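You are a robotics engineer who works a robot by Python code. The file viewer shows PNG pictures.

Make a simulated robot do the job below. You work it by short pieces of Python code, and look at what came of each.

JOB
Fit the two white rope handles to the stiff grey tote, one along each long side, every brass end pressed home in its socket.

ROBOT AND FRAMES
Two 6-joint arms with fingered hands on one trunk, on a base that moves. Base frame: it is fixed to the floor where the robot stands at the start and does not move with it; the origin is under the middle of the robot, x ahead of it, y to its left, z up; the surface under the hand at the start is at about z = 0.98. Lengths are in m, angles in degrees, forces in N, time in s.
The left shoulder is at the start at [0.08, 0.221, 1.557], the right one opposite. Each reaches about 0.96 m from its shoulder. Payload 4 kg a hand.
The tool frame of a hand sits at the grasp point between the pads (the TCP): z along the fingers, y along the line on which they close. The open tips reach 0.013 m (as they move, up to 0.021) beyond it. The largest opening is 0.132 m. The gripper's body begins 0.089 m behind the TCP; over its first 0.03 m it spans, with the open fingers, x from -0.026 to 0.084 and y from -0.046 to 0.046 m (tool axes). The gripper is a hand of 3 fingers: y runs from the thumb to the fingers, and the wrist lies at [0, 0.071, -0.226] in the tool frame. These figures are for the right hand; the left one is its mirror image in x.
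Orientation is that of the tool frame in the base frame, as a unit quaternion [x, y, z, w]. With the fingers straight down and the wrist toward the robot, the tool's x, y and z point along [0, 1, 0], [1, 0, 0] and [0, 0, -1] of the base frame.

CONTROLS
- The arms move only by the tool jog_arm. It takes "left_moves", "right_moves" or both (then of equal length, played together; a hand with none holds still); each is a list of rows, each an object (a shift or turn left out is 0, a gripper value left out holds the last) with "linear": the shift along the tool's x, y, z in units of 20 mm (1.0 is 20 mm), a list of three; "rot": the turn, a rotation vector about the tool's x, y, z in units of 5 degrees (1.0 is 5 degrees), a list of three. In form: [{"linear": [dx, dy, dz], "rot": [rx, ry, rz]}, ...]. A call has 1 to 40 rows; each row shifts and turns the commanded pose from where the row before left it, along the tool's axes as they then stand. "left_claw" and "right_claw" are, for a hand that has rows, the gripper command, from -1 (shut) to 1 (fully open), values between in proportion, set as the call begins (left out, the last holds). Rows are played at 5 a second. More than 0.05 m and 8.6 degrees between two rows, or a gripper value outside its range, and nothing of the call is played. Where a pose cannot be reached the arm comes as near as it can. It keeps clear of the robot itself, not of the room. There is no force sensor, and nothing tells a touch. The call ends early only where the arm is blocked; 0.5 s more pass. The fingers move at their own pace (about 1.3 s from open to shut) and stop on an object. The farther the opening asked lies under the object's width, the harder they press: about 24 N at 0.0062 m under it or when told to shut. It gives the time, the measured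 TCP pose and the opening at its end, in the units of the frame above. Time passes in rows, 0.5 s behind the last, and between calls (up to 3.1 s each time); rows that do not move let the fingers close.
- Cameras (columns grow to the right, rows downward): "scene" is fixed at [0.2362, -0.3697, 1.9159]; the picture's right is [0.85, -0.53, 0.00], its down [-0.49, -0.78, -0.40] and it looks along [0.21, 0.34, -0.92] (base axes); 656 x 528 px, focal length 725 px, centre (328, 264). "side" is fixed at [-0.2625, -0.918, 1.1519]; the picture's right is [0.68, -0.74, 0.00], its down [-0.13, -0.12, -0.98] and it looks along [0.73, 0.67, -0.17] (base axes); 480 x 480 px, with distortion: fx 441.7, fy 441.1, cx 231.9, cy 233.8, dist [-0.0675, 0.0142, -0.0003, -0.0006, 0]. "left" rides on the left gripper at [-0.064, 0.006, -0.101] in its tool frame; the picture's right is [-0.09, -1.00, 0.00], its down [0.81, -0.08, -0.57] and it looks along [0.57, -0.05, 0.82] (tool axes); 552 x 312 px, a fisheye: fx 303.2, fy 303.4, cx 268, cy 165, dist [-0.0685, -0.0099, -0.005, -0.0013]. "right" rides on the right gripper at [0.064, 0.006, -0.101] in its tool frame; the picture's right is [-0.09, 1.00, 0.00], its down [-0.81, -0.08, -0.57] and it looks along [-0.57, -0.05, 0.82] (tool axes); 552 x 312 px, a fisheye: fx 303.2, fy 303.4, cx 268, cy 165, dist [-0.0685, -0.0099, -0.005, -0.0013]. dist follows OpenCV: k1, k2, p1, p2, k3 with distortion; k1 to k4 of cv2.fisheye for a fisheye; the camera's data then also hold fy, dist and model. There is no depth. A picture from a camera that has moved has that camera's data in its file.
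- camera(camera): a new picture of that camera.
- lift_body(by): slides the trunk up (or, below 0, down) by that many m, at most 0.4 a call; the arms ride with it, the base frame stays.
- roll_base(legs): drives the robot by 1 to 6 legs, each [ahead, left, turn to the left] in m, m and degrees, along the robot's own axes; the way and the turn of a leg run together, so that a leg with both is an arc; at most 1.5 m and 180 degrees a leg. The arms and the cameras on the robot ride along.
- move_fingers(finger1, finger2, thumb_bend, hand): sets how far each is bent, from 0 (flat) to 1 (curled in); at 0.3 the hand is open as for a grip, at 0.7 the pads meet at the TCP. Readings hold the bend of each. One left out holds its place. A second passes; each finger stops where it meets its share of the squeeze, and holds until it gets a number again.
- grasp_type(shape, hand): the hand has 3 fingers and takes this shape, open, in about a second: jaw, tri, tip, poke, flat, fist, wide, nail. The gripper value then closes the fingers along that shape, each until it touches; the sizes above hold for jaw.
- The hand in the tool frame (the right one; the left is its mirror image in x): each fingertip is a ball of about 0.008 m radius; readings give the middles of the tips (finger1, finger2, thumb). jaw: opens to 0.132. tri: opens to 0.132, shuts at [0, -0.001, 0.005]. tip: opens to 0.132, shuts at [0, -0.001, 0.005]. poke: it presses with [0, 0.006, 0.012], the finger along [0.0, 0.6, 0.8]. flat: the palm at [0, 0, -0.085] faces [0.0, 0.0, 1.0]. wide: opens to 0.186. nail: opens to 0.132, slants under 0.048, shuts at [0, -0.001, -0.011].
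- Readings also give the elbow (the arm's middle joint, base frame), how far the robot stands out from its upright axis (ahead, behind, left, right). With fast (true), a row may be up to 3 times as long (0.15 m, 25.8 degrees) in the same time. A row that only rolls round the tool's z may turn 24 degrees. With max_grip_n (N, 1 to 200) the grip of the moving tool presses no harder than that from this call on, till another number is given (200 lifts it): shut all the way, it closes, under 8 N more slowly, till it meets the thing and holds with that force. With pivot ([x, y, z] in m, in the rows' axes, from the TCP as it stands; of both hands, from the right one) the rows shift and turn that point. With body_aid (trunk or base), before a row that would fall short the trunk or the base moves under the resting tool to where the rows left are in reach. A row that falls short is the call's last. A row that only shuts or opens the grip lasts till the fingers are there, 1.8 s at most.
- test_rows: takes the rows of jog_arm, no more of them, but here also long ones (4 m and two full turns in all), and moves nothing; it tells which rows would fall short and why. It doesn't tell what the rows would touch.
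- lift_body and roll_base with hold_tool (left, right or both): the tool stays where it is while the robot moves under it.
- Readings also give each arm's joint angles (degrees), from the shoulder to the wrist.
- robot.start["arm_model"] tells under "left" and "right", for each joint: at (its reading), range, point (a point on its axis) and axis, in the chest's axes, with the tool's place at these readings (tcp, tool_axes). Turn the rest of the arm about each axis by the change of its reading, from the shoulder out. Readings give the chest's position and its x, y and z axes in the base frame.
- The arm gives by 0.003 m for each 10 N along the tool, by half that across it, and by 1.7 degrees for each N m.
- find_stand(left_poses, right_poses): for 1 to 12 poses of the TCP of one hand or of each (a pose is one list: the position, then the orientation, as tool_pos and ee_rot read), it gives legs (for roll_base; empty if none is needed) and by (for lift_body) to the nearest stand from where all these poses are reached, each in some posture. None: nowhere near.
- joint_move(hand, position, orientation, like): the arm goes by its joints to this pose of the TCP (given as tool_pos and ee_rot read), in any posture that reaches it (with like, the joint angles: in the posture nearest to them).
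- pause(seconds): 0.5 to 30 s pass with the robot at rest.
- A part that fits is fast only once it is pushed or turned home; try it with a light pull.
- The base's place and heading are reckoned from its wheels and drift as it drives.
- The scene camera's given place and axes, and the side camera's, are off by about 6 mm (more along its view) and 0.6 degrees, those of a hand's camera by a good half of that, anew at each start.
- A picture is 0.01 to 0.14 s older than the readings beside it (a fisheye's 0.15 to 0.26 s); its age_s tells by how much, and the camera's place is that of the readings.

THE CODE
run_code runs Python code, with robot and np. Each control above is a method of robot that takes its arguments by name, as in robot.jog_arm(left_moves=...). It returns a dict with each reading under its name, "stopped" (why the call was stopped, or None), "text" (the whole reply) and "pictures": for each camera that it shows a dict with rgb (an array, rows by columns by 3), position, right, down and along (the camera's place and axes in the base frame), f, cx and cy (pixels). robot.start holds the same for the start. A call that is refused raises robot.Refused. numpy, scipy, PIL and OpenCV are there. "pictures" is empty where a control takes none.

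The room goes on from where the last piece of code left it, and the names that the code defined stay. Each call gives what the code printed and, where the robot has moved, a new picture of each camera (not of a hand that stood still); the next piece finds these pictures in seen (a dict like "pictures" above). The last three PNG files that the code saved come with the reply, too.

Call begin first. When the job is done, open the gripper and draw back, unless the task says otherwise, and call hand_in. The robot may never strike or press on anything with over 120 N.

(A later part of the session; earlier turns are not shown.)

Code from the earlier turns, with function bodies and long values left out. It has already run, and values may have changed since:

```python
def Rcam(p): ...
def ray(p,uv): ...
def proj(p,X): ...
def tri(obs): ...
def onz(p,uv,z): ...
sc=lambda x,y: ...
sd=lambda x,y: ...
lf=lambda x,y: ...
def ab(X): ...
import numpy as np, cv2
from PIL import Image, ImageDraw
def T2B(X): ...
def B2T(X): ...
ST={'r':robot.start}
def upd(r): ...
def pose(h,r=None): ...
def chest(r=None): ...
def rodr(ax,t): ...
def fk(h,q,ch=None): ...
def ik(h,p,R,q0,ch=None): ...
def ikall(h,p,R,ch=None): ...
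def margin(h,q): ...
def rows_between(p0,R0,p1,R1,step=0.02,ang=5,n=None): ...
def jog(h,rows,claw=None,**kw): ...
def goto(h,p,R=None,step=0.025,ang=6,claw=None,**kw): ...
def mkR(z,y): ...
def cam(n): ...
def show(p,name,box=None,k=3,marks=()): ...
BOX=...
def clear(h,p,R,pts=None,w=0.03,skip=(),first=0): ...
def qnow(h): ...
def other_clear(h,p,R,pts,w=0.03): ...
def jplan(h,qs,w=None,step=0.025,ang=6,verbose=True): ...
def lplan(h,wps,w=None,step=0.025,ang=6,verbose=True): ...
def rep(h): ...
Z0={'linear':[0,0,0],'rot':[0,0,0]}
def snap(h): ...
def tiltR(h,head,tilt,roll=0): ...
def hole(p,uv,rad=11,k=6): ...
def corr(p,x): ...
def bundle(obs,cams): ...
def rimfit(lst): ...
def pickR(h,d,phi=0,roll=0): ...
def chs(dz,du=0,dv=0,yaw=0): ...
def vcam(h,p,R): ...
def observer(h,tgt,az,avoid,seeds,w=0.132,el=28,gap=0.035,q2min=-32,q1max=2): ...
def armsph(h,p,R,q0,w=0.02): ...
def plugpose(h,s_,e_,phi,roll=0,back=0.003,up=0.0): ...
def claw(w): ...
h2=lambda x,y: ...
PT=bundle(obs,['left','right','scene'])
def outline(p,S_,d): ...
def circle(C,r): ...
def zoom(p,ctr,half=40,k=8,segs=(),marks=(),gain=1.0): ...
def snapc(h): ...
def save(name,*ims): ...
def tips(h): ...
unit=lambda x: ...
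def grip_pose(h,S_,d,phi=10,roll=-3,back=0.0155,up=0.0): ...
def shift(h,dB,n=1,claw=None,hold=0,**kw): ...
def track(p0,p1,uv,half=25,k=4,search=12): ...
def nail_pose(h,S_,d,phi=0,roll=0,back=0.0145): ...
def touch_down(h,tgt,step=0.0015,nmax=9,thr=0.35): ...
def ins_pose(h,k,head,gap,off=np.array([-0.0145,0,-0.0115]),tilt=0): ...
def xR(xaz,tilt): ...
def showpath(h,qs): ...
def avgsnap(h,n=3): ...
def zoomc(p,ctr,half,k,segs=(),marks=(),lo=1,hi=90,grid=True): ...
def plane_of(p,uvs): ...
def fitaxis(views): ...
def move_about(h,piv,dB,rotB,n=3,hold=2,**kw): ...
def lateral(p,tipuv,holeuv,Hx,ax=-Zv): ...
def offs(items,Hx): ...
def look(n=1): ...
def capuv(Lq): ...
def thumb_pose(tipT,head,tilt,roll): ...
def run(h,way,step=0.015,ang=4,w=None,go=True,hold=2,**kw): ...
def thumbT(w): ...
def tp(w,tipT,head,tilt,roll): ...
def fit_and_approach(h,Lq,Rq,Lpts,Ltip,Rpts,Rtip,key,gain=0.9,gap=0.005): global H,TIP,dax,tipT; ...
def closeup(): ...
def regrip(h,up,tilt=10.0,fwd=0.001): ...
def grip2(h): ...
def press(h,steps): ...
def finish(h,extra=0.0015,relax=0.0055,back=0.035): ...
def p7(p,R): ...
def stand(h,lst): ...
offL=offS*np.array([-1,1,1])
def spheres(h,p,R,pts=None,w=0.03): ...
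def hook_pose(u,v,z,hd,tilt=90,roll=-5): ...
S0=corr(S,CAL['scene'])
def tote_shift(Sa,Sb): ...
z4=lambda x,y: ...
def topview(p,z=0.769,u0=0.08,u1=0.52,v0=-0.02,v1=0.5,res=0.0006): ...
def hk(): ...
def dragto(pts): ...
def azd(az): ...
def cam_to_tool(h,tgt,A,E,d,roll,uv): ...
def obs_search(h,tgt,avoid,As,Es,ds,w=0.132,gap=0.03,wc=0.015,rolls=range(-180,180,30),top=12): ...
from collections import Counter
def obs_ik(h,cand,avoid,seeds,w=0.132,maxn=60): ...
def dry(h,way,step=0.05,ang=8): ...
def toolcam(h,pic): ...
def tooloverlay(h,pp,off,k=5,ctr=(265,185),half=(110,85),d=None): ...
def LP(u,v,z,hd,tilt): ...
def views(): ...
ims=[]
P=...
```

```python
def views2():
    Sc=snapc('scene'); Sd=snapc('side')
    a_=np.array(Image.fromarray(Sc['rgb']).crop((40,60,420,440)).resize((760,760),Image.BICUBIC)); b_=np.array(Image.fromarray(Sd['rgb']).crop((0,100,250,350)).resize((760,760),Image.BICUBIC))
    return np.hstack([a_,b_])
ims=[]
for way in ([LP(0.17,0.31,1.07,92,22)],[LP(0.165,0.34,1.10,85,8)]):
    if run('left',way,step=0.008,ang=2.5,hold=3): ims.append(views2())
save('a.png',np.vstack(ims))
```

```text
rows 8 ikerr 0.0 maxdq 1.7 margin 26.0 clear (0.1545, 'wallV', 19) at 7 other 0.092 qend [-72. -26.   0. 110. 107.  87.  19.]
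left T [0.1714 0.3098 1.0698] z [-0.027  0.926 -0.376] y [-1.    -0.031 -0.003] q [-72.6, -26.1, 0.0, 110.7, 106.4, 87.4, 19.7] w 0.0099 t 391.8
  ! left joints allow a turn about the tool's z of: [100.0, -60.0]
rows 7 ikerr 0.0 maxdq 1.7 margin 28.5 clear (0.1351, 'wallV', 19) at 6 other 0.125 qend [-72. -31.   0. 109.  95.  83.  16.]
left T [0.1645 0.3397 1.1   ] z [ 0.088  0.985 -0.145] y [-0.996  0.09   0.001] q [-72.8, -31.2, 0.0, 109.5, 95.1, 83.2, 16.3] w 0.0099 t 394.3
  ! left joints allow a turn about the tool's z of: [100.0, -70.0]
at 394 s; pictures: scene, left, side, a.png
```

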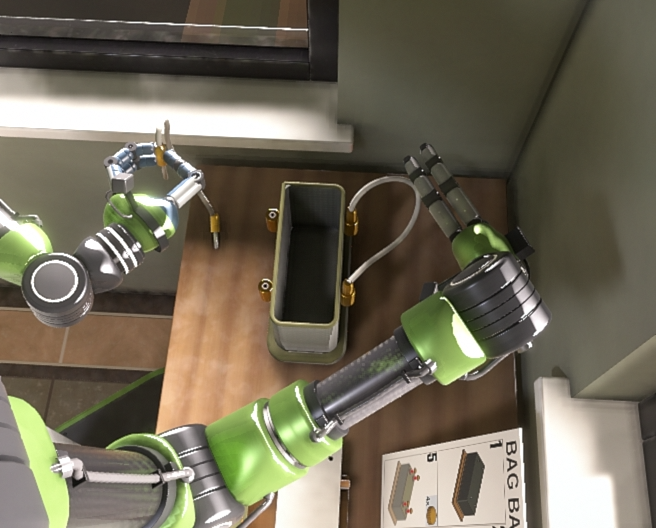

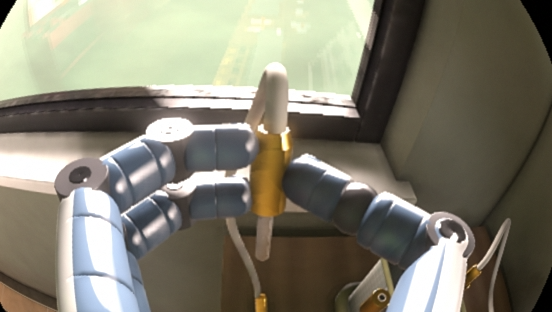

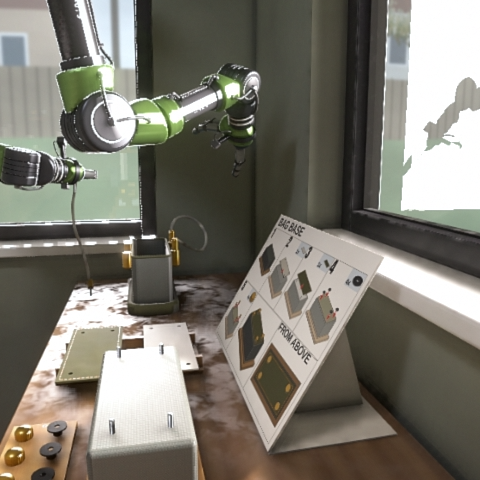

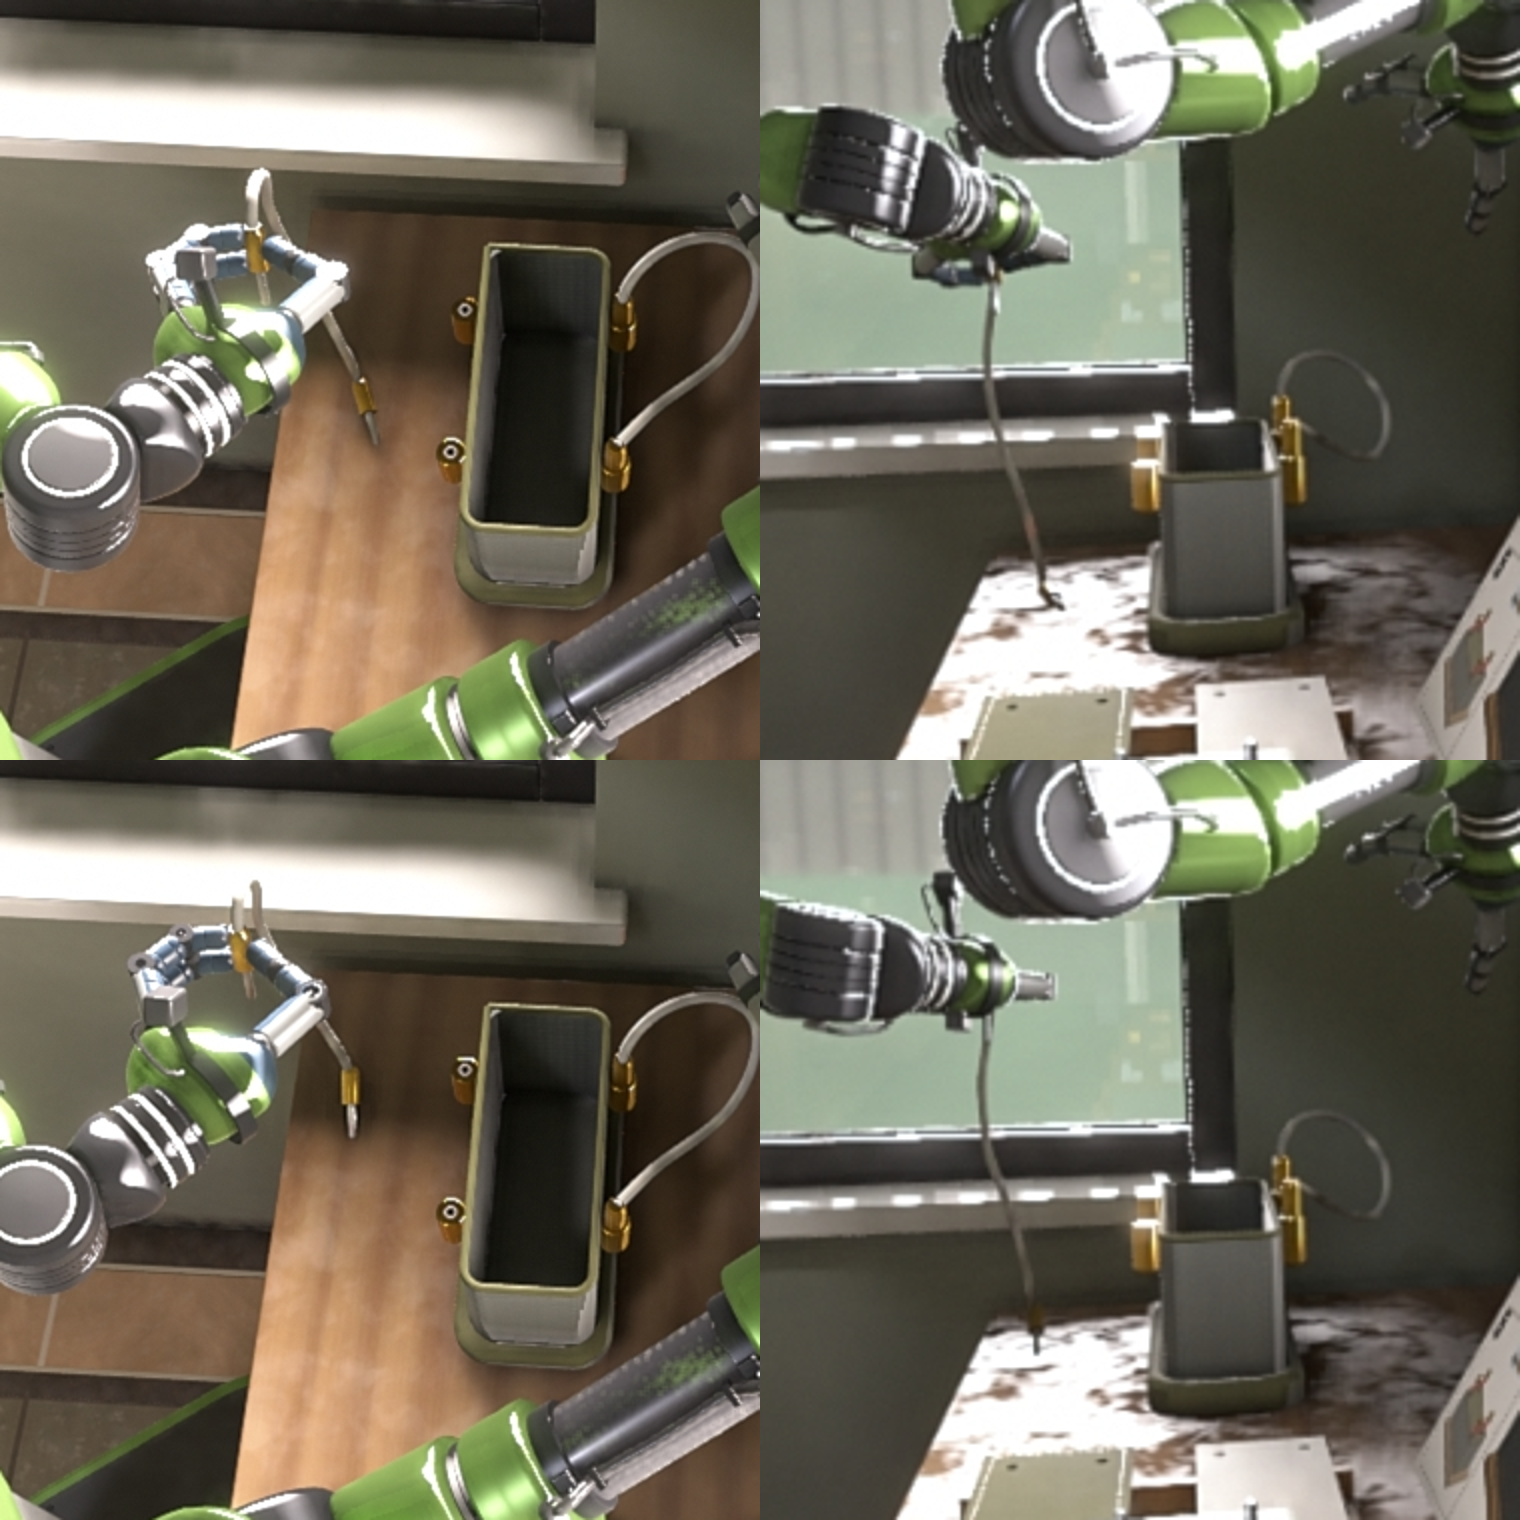

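```python
pa=avgsnap('left',2); print(ST['r']['left_fingertips'],ST['r']['left_grip_width'])
upd(robot.pause(seconds=4)); pb=avgsnap('left',2); print(ST['r']['left_fingertips'],ST['r']['left_grip_width'],track(pa,pb,(263,250),half=8,k=6,search=6))
save('a.png',tooloverlay('left',pa,offL,k=4,half=(110,95))[0],tooloverlay('left',pb,offL,k=4,half=(110,95))[0])
```

```text
[[-0.0122, 0.012, -0.0105], [0.012, 0.0124, -0.0107], [-0.0003, -0.0139, -0.0131]] 0.0099
[[-0.0122, 0.012, -0.0105], [0.012, 0.0124, -0.0107], [-0.0003, -0.0139, -0.0131]] 0.01 (array([ 1.1667, -6.    ]), 0.884)
at 400 s; pictures: scene, side, a.png
```

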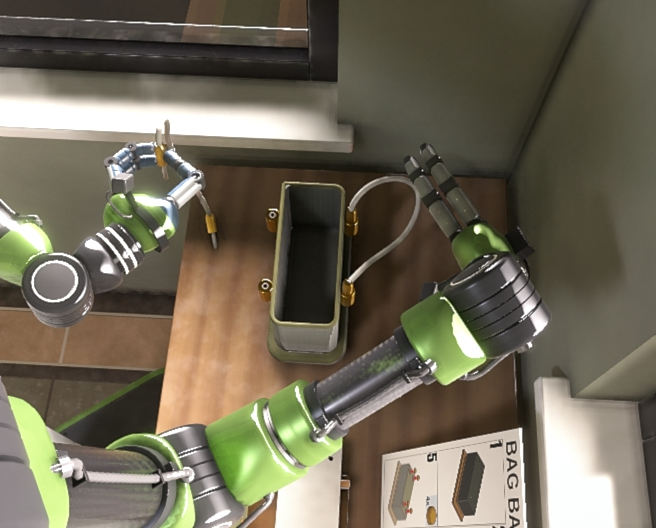

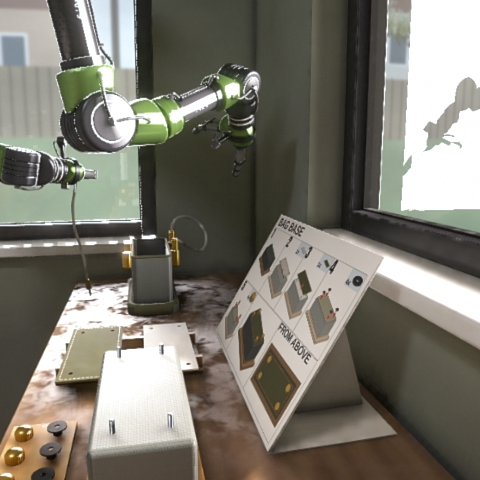

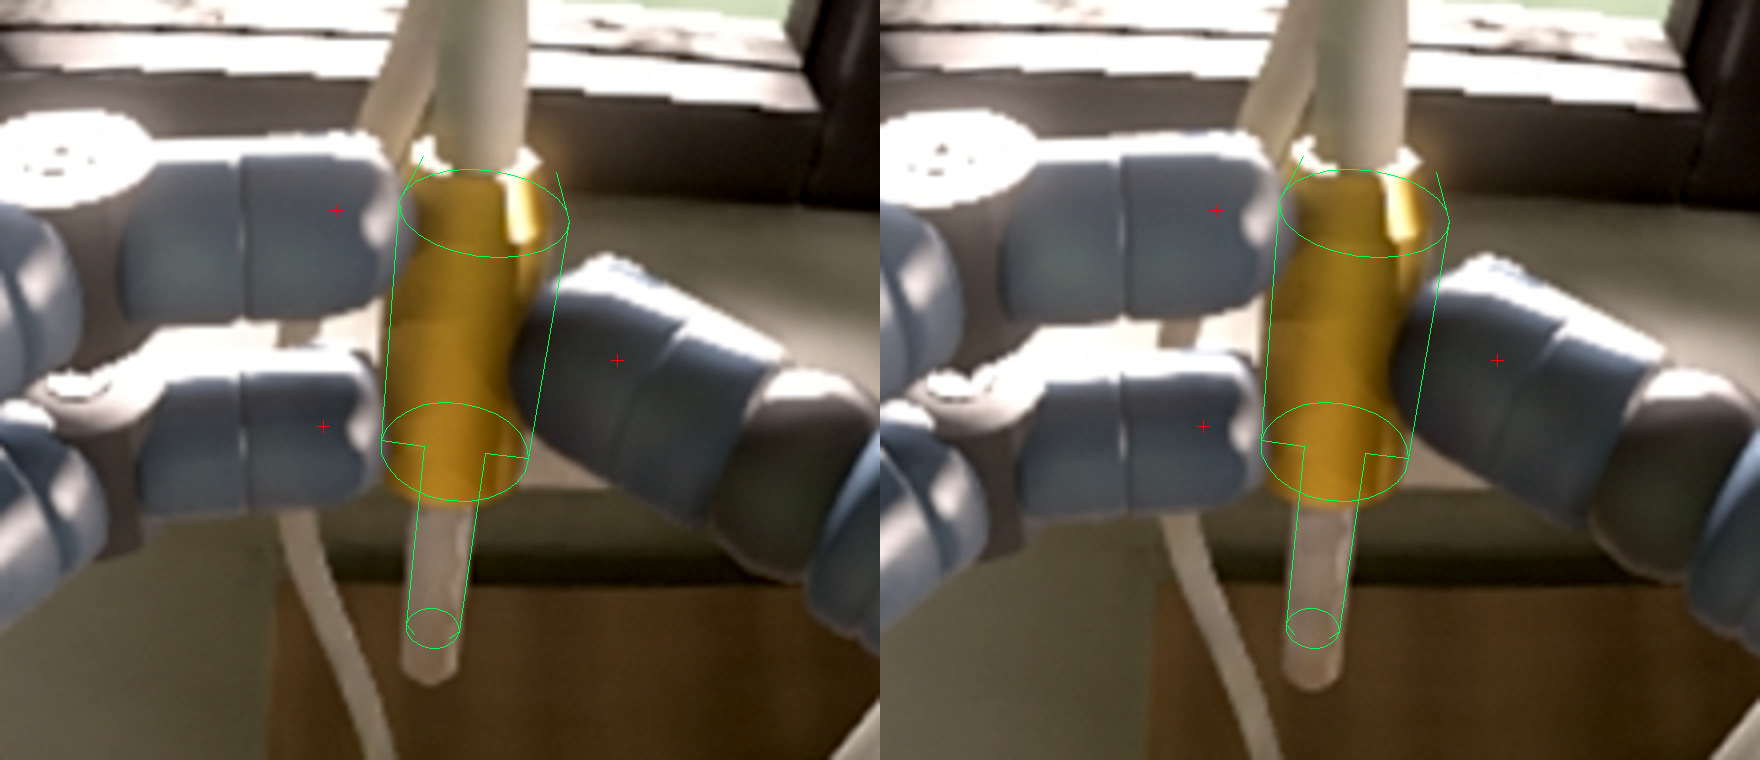

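```python
run('left',[LP(0.17,0.36,1.03,85,8),LP(0.19,0.34,0.97,88,12)],step=0.012,ang=3,hold=1)
save('a.png',views2())
def insL(key,hd,gap,tilt,off): 
    R=tiltR('left',hd,tilt); return PT[key]+[0,0,gap]-R@np.array(off),R
qs=[-44,-20,0,80,55,42,45]
av=[armsph('left',*insL('R2',60,0.045,-7,offL),qs),armsph('left',*insL('R2',60,0.014,-7,offL),qs),armsph('left',*insL('R2',60,0.0,10,offL*[1.3,1,1]),qs)]
BOX['ropeA']=([0.29,0.34,0.9],[0.38,0.47,1.04])
cand=obs_search('right',PT['R2']+[0,0,0.01],av,(138,146,154),(22,28,34),(0.2,0.225,0.25),gap=0.022,wc=0.012)
print(len(cand),sorted(Counter([(c[0],c[1],c[2]) for c in cand]).items()))
cand.sort(key=lambda c:(c[0],c[2]))
res=obs_ik('right',cand,av,[[-15,10,0,80,23,-90,-100]],maxn=90)
```

```text
rows 13 ikerr 0.0 maxdq 2.5 margin 33.3 clear (0.0762, 'tote', 10) at 12 other 0.167 qend [-66. -19.   0.  81.  94.  77.  35.]
left T [0.1908 0.3408 0.9707] z [ 0.034  0.977 -0.208] y [-0.999  0.035 -0.001] q [-66.1, -19.2, 0.0, 81.1, 93.5, 77.2, 34.8] w 0.01 t 403.2
  ! left joints allow a turn about the tool's z of: [130.0, -60.0]
89 [((0.225, 138, 22), 1), ((0.225, 138, 28), 1), ((0.225, 138, 34), 4), ((0.225, 146, 34), 1), ((0.25, 138, 22), 7), ((0.25, 138, 28), 14), ((0.25, 138, 34), 30), ((0.25, 146, 22), 5), ((0.25, 146, 28), 5), ((0.25, 146, 34), 10), ((0.25, 154, 22), 2), ((0.25, 154, 28), 5), ((0.25, 154, 34), 4)]
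(0.225, 138, 34, -180, (190, 170)) tcp [0.345 0.26  0.982] z [-0.51 -0.03 -0.86] [ -23.    6.    0.   88.   20.  -73. -171.] mg 1 other 0.034 (0.0135, 'ropeA', 8)
(0.225, 138, 34, 120, (268, 50)) tcp [0.336 0.267 1.003] z [-0.42  0.63 -0.65] [ -8.  -6.   0.  85. -89.  69. -84.] mg 46 other 0.034 (0.0134, 'ropeA', 8)
(0.25, 138, 22, 120, (350, 50)) tcp [0.371 0.254 1.019] z [-0.46  0.85 -0.25] [  1.   0.   0.  62. -61.  85. -99.] mg 30 other 0.036 (0.0236, 'plugW1', 2)
(0.25, 146, 22, 150, (350, 110)) tcp [0.404 0.296 1.001] z [-0.37  0.76 -0.54] [ -6.  -2.   0.  77. -79.  52. -74.] mg 63 other 0.023 (0.0132, 'plugW1', 1)
(0.25, 138, 28, 90, (350, 50)) tcp [0.353 0.24  1.016] z [-0.56  0.8  -0.22] [   1.    9.    0.   48.  -70.  110. -124.] mg 5 other 0.040 (0.0131, 'plugW1', 2)
(0.25, 138, 28, 120, (268, 50)) tcp [0.359 0.247 1.006] z [-0.47  0.67 -0.57] [ -1.  -4.   0.  80. -84.  77. -86.] mg 38 other 0.058 (0.0228, 'tote', 0)
(0.25, 138, 28, 120, (350, 50)) tcp [0.363 0.261 1.03 ] z [-0.44  0.83 -0.35] [ -1.  -3.   0.  73. -66.  79. -97.] mg 36 other 0.032 (0.0366, 'plugW1', 1)
(0.25, 138, 28, 120, (350, 110)) tcp [0.376 0.275 1.018] z [-0.26  0.88 -0.4 ] [  -4.   -6.    0.   75.  -63.   70. -108.] mg 45 other 0.026 (0.0193, 'plugW1', 1)
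(0.25, 138, 28, 150, (350, 170)) tcp [0.404 0.291 0.996] z [-0.04  0.73 -0.68] [-15. -11.   0.  90. -82.  27. -81.] mg 55 other 0.026 (0.0166, 'plugW1', 1)
(0.25, 146, 28, 120, (350, 50)) tcp [0.373 0.271 1.03 ] z [-0.55  0.76 -0.35] [ -1.   4.   0.  64. -69.  86. -94.] mg 29 other 0.033 (0.0237, 'plugW1', 1)
(0.25, 154, 28, 120, (350, 50)) tcp [0.383 0.282 1.03 ] z [-0.65  0.67 -0.35] [ -1.  13.   0.  53. -72.  94. -95.] mg 21 other 0.034 (0.0157, 'plugW1', 1)
(0.25, 138, 34, -150, (190, 110)) tcp [0.362 0.272 1.022] z [-0.78  0.1  -0.62] [ -16.   14.    0.   80.   26.  -84. -150.] mg 22 other 0.052 (0.0153, 'plugW2', 9)
(0.25, 138, 34, -120, (190, 230)) tcp [0.35  0.249 1.017] z [-0.94 -0.17 -0.31] [ -17.   34.    0.   40.   18. -101. -138.] mg 14 other 0.034 (0.0143, 'plugW1', 10)
(0.25, 138, 34, -120, (190, 270)) tcp [0.344 0.236 1.021] z [-0.94 -0.27 -0.22] [ -19.   42.    0.   21.   16.  -98. -142.] mg 17 other 0.043 (0.0147, 'plugW1', 10)
(0.25, 138, 34, 90, (350, 50)) tcp [0.345 0.247 1.027] z [-0.54  0.78 -0.32] [  -0.    4.    0.   62.  -73.  104. -119.] mg 11 other 0.038 (0.0254, 'plugW1', 1)
(0.25, 138, 34, 90, (350, 110)) tcp [0.357 0.267 1.024] z [-0.38  0.88 -0.28] [  -2.    2.    0.   62.  -68.   98. -130.] mg 17 other 0.029 (0.0152, 'plugW1', 0)
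(0.25, 138, 34, 120, (268, 50)) tcp [0.352 0.253 1.017] z [-0.42  0.63 -0.65] [ -4.  -6.   0.  88. -90.  73. -82.] mg 42 other 0.054 (0.0329, 'ropeA', 8)
(0.25, 138, 34, 120, (268, 110)) tcp [0.367 0.265 1.003] z [-0.23  0.67 -0.71] [ -8.  -9.   0.  90. -92.  60. -88.] mg 55 other 0.055 (0.0126, 'ropeA', 8)
(0.25, 138, 34, 120, (350, 50)) tcp [0.354 0.269 1.04 ] z [-0.41  0.8  -0.44] [ -4.  -6.   0.  81. -72.  73. -94.] mg 42 other 0.029 (0.0487, 'plugW1', 1)
(0.25, 146, 34, 90, (350, 50)) tcp [0.358 0.255 1.027] z [-0.64  0.7  -0.32] [  -1.   13.    0.   50.  -76.  111. -120.] mg 4 other 0.039 (0.0155, 'plugW1', 1)
(0.25, 146, 34, 120, (268, 50)) tcp [0.364 0.261 1.017] z [-0.5   0.57 -0.65] [ -4.   1.   0.  80. -91.  81. -82.] mg 34 other 0.060 (0.0239, 'plugW1', 0)
(0.25, 146, 34, 120, (350, 50)) tcp [0.363 0.277 1.04 ] z [-0.52  0.74 -0.44] [ -3.   1.   0.  74. -74.  81. -92.] mg 34 other 0.030 (0.0378, 'plugW1', 1)
(0.25, 146, 34, 120, (350, 110)) tcp [0.376 0.293 1.028] z [-0.34  0.81 -0.47] [  -5.   -2.    0.   76.  -73.   73. -102.] mg 42 other 0.023 (0.0181, 'plugW1', 0)
(0.25, 154, 34, 120, (350, 50)) tcp [0.372 0.287 1.04 ] z [-0.61  0.66 -0.44] [ -3.   8.   0.  65. -77.  89. -91.] mg 26 other 0.031 (0.0281, 'plugW1', 0)
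at 403 s; pictures: scene, left, side, a.png
```

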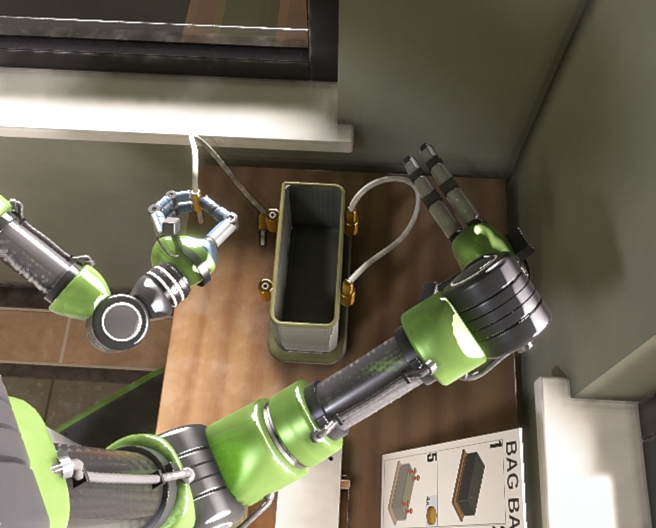

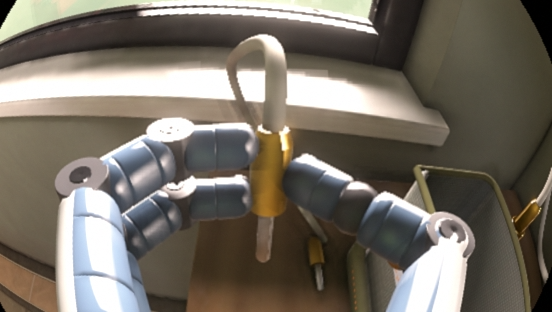

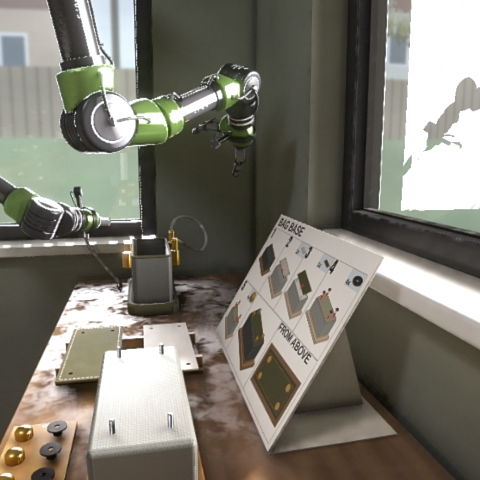

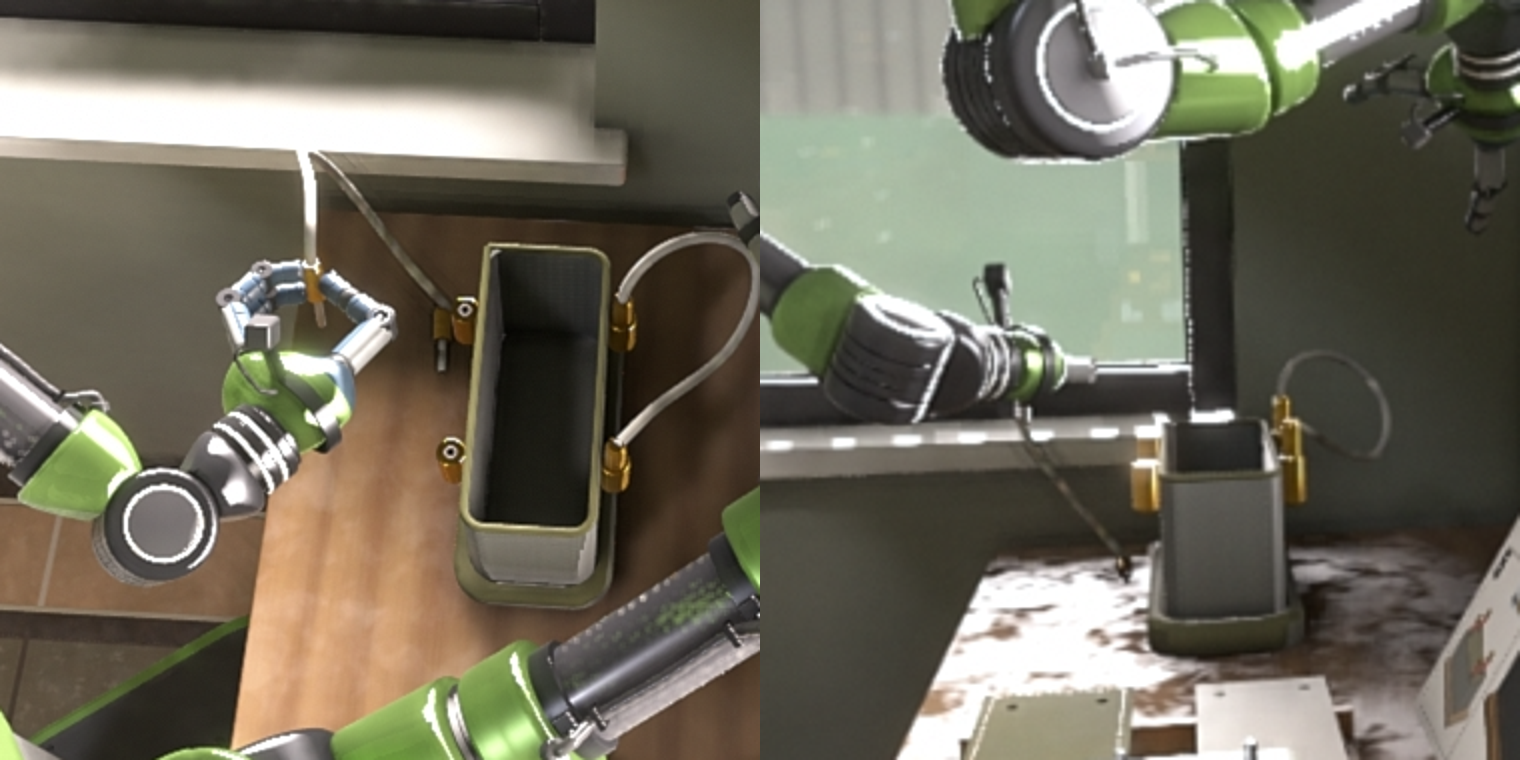

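```python
BOX.pop('ropeA',None)
w1=[LP(0.175,0.33,1.04,90,20),LP(0.17,0.30,1.11,95,35),LP(0.175,0.26,1.135,98,45),LP(0.185,0.195,1.135,100,50)]
w2=[LP(0.185,0.195,1.11,100,50),LP(0.19,0.225,1.075,98,48),LP(0.20,0.25,1.02,92,35)]
dry('left',w1+w2,step=0.04,ang=7)
if run('left',w1,step=0.018,ang=4,hold=1):
    i1=views2()
    run('left',w2,step=0.012,ang=3,hold=1)
    save('a.png',np.vstack([i1,views2()]))
```

```text
rows 15 ikerr 0.0 maxdq 12.3 margin 10.3 clear (0.1113, 'tote', 10) at 0 other 0.06 qend [-74. -19.   0. 105. 116.  86.  27.]
15 every row is in reach
rows 16 ikerr 0.0 maxdq 6.3 margin 10.3 clear (0.0935, 'tote', 10) at 0 other 0.06 qend [-77. -14.   0. 128. 123. 105.  19.]
left T [0.1826 0.1945 1.1348] z [-0.111  0.636 -0.764] y [-0.985 -0.172  0.001] q [-78.1, -14.8, 0.0, 128.2, 122.9, 105.2, 19.0] w 0.0101 t 407.7
  ! left joints allow a turn about the tool's z of: [60.0, -30.0]
rows 13 ikerr 0.0 maxdq 2.9 margin 10.9 clear (0.122, 'sR1', 9) at 12 other 0.062 qend [-74. -19.   0. 105. 116.  86.  27.]
left T [0.201  0.2501 1.018 ] z [-0.026  0.818 -0.574] y [-0.999 -0.034 -0.004] q [-74.5, -19.0, 0.0, 104.7, 115.6, 85.9, 27.3] w 0.0099 t 411.5
  ! left joints allow a turn about the tool's z of: [80.0, -60.0]
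at 412 s; pictures: scene, left, side, a.png
```

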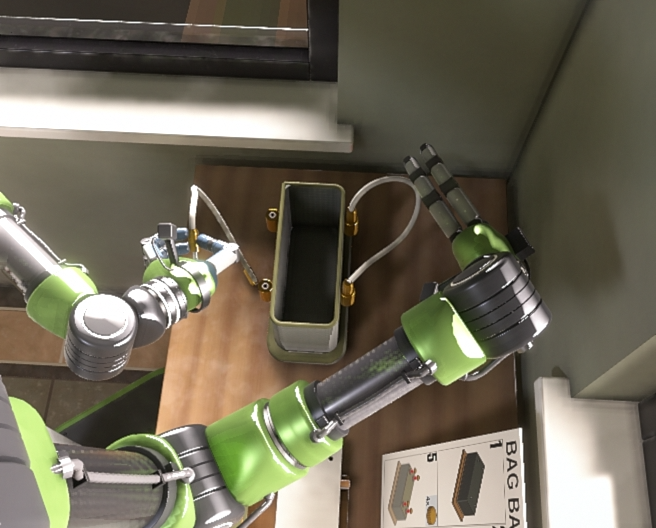

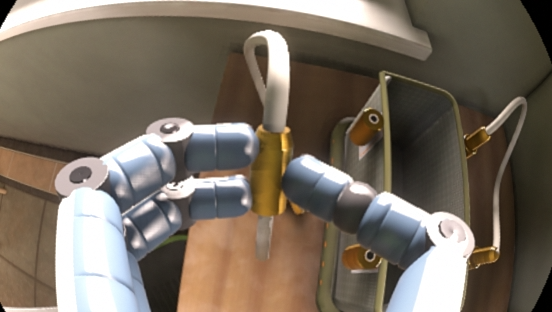

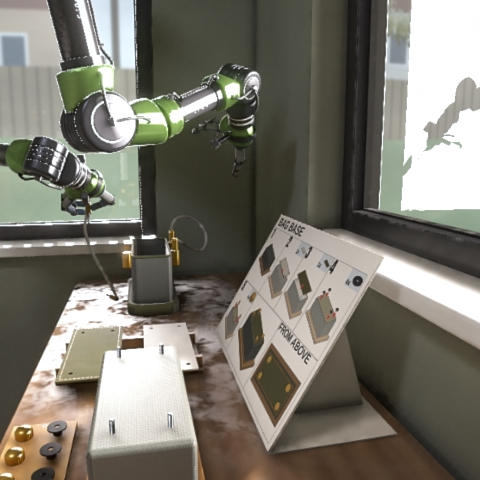

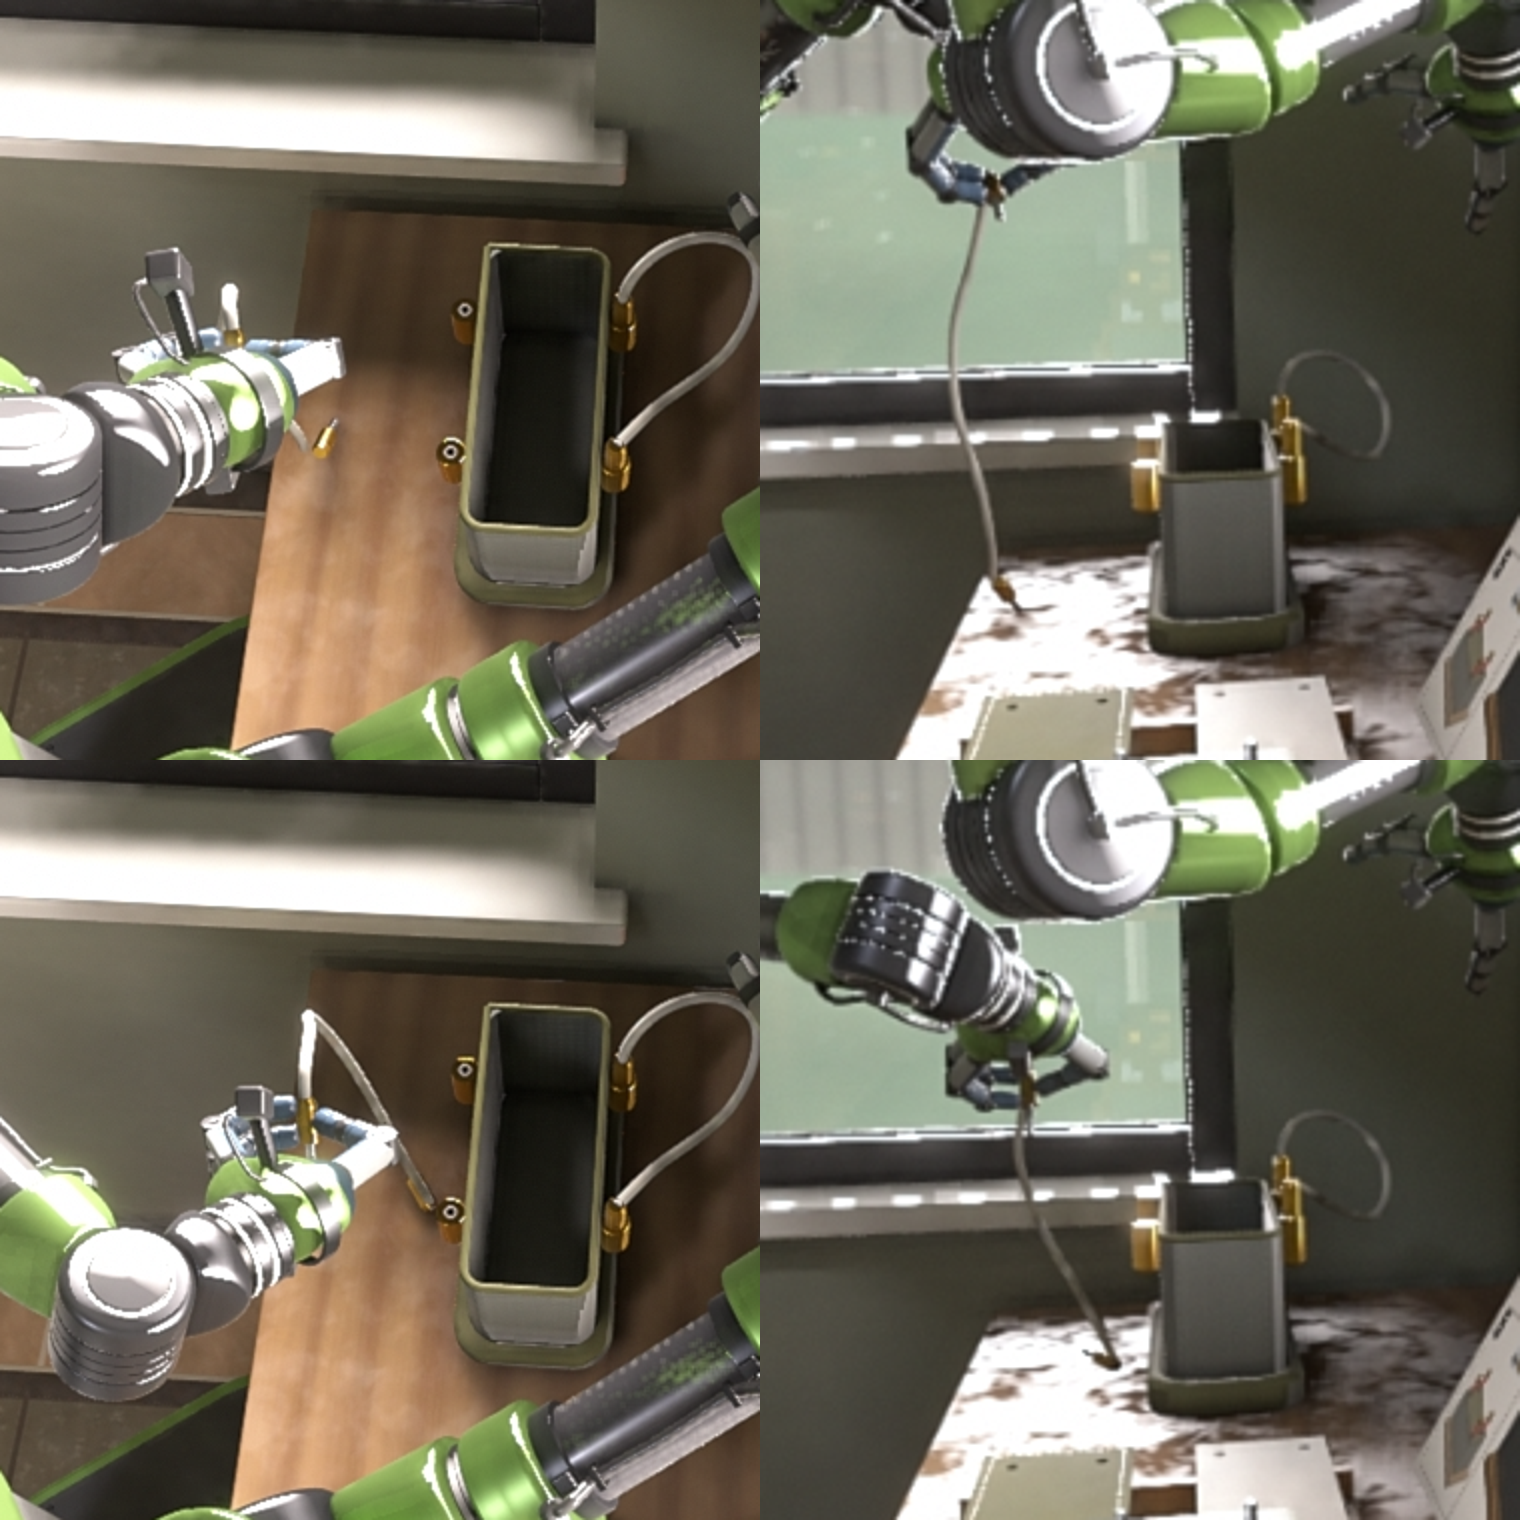

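```python
Sc=avgsnap('scene',2); Lq=avgsnap('left',2)
save('a.png',topview(Sc,u0=0.1,u1=0.36,v0=0.18,v1=0.5,res=0.0004)[0],zoomc(Lq,(285,170),(90,100),4,hi=98)[0])
```

```text
at 412 s; pictures: a.png
```

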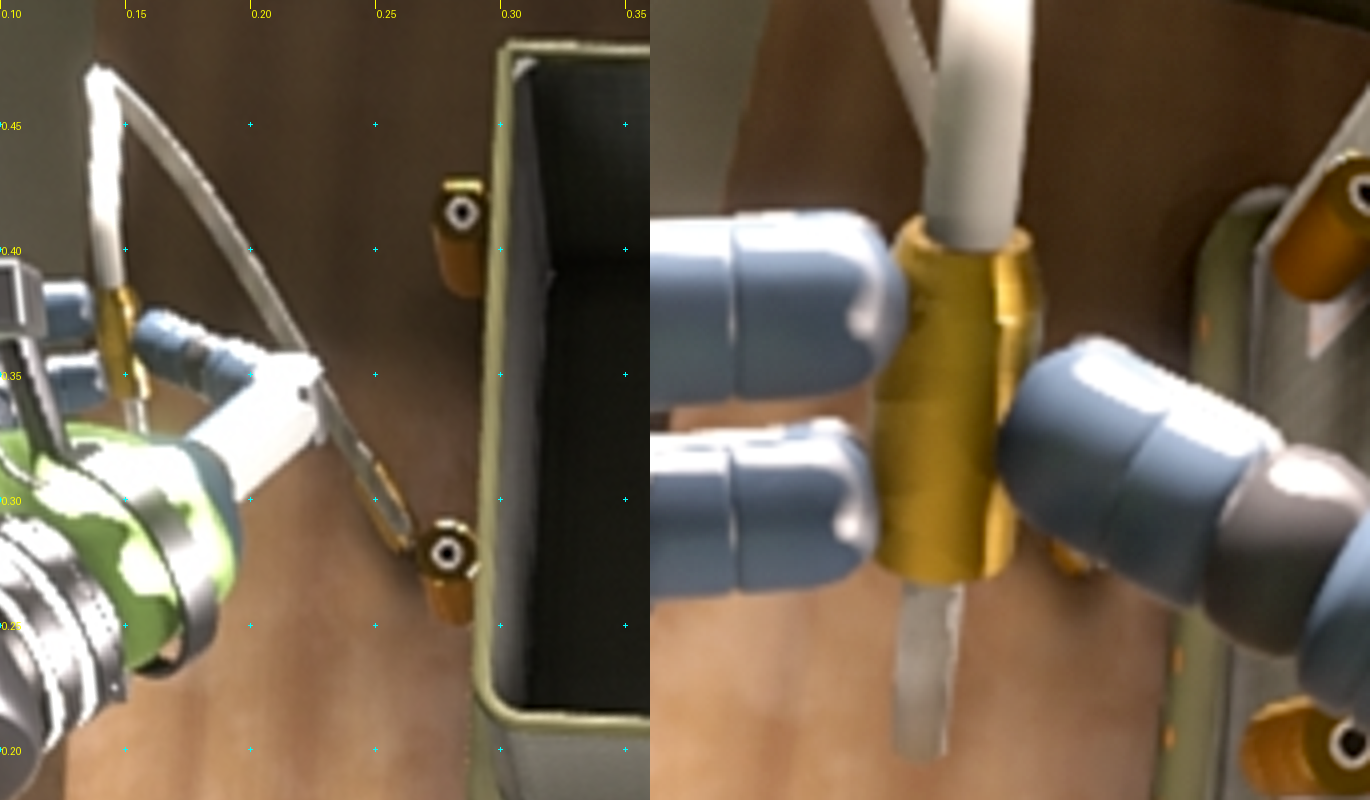

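```python
w1=[LP(0.19,0.235,1.08,97,42),LP(0.19,0.22,1.15,100,46),LP(0.19,0.19,1.17,100,46)]
w2=[LP(0.19,0.19,1.135,100,46),LP(0.19,0.225,1.11,99,45),LP(0.195,0.27,1.07,95,38)]
dry('left',w1+w2,step=0.04,ang=7)
if run('left',w1,step=0.015,ang=4,hold=4):
    i1=views2()
    run('left',w2,step=0.01,ang=3,hold=1)
    save('a.png',np.vstack([i1,views2()]))
```

```text
rows 10 ikerr 0.0 maxdq 7.0 margin 5.9 clear (0.1516, 'sR1', 9) at 0 other 0.043 qend [-69. -21.   0. 117. 119.  87.  19.]
10 every row is in reach
rows 13 ikerr 0.0 maxdq 2.9 margin 5.9 clear (0.1327, 'sR1', 9) at 0 other 0.043 qend [-79. -10.   0. 129. 118. 109.  12.]
left T [0.1894 0.1894 1.1725] z [-0.127  0.687 -0.716] y [-0.984 -0.177  0.005] q [-79.0, -10.2, 0.0, 128.9, 118.1, 109.8, 11.2] w 0.0099 t 415.2
  ! left joints allow a turn about the tool's z of: [50.0, -20.0]
rows 16 ikerr 0.0 maxdq 1.7 margin 6.2 clear (0.173, 'sR1', 9) at 15 other 0.041 qend [-69. -22.   0. 117. 119.  87.  19.]
left T [0.1968 0.2706 1.0681] z [-0.063  0.782 -0.62 ] y [-0.996 -0.086 -0.007] q [-69.4, -21.9, 0.0, 116.7, 118.5, 87.1, 20.3] w 0.0 t 419.4
  ! left joints allow a turn about the tool's z of: [70.0, -60.0]
at 419 s; pictures: scene, left, side, a.png
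```

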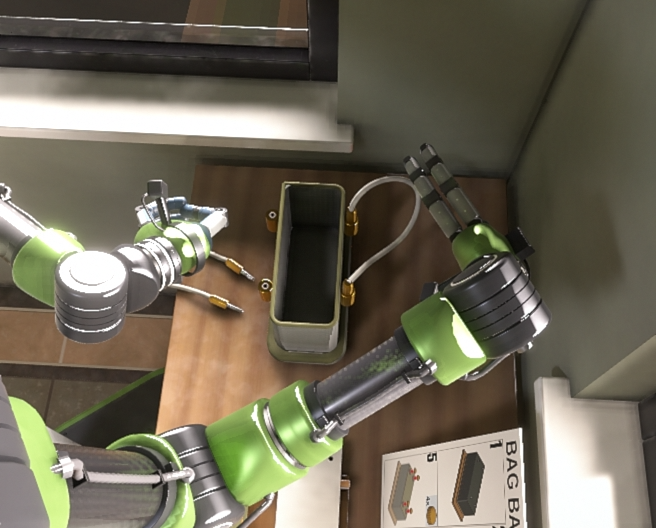

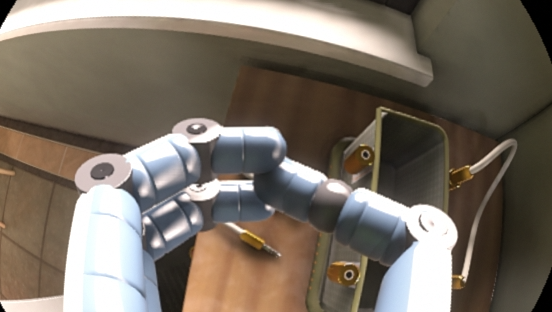

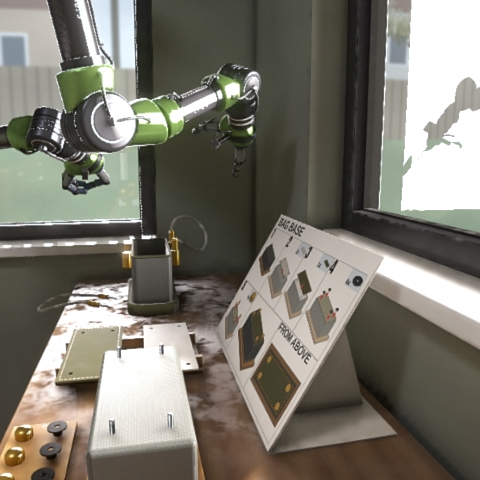

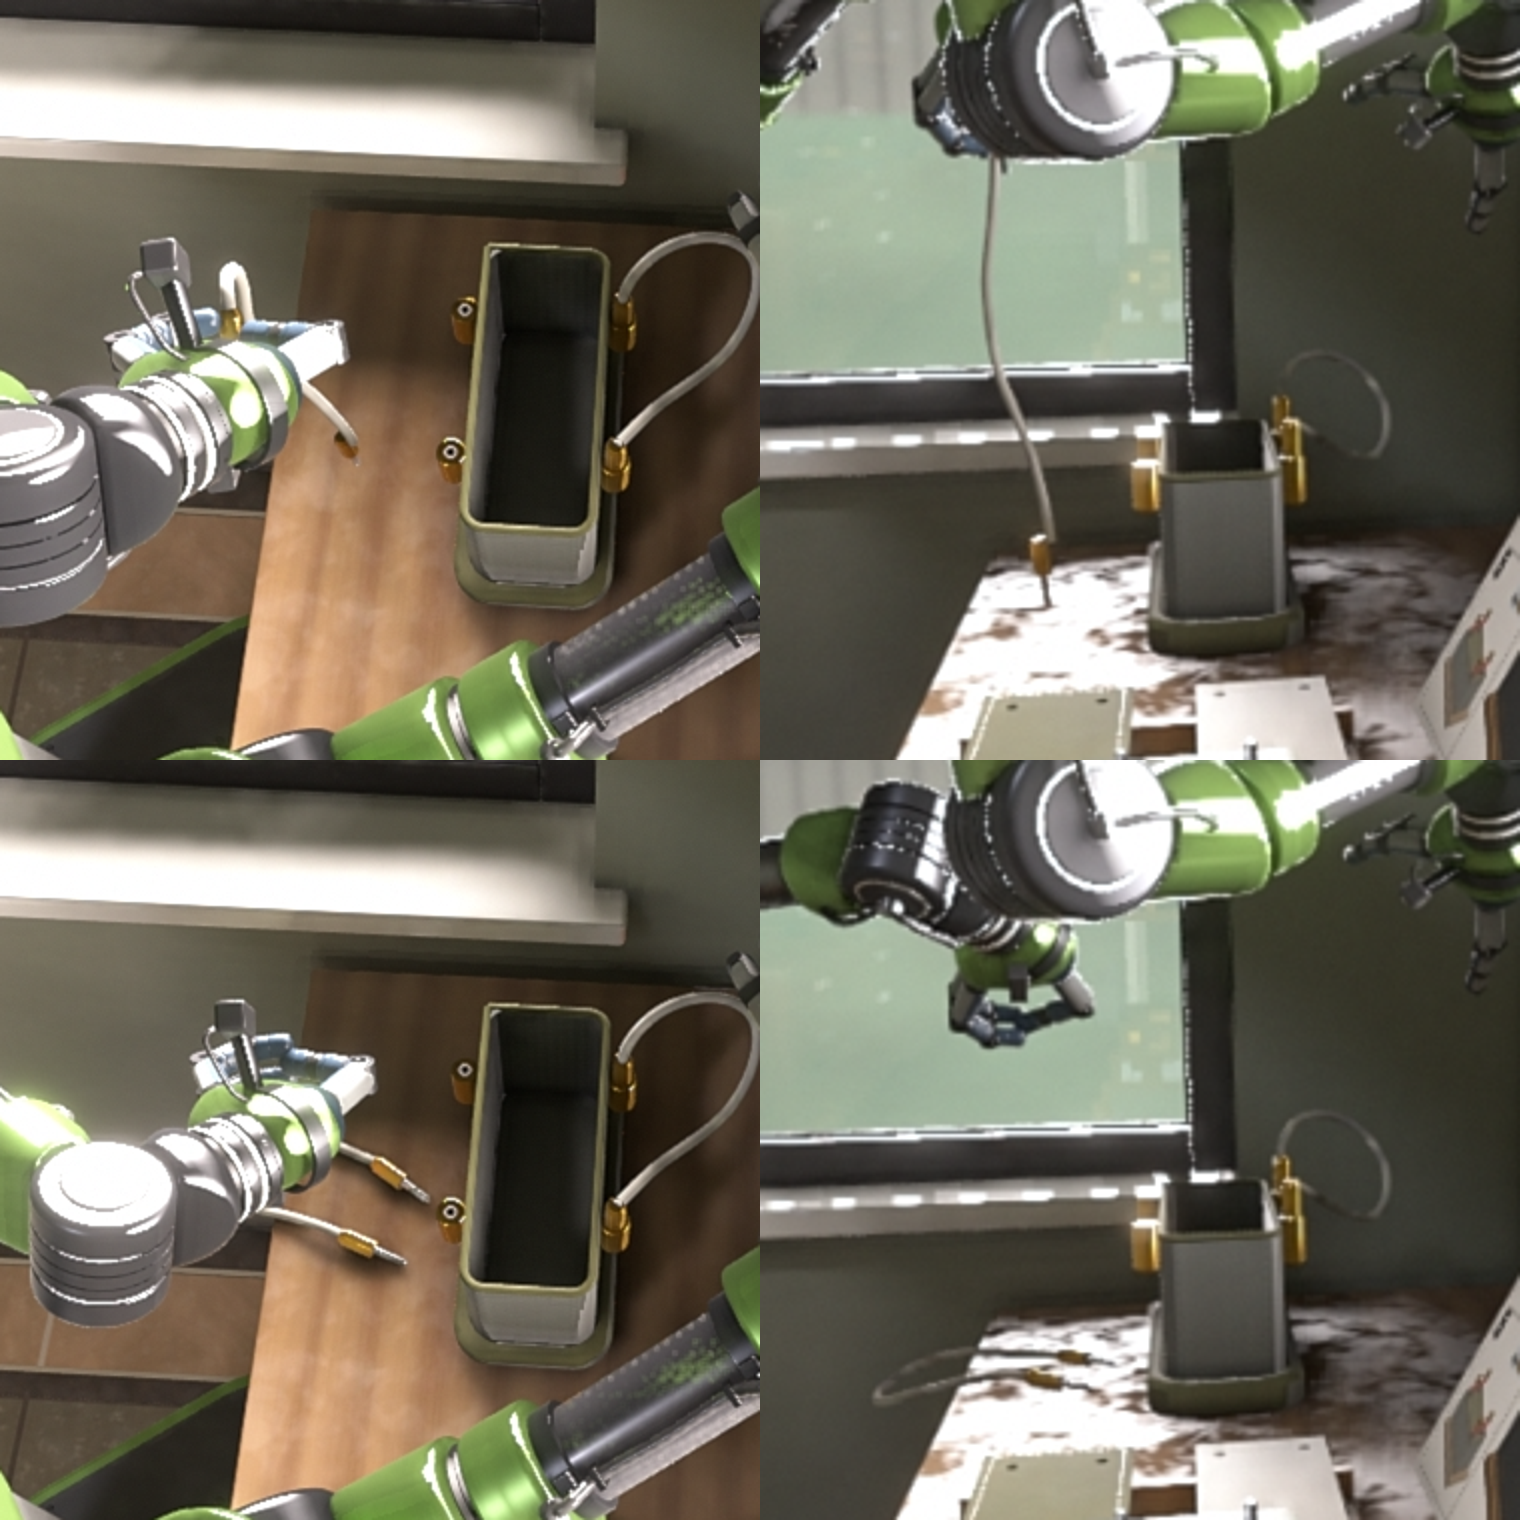

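```python
r=jog('left',[Z0]*3,claw=claw(0.07),max_grip_n=20)
run('left',[LP(0.16,0.26,1.0,150,88)],step=0.02,ang=6)
Lq=avgsnap('left',2); Sc=avgsnap('scene',2); print(tote_shift(S0,Sc))
save('a.png',np.array(Image.fromarray(Lq['rgb']).resize((1104,624),Image.BICUBIC))); save('b.png',views2())
```

```text
rows 13 ikerr 0.0 maxdq 4.0 margin 22.3 clear (0.134, 'sR2', 8) at 12 other 0.089 qend [-44. -30.   0. 125. 142.  83.  71.]
left T [0.1584 0.2597 1.0002] z [-0.029  0.021 -0.999] y [-0.498 -0.867 -0.004] q [-44.2, -30.3, 0.0, 125.0, 141.4, 83.1, 71.1] w 0.0698 t 425.8
  ! left joints allow a turn about the tool's z of: [40.0, -40.0]
[array([-5.8,  1.6]), array([-1.9,  1.6])]
at 426 s; pictures: scene, left, side, a.png, b.png
```

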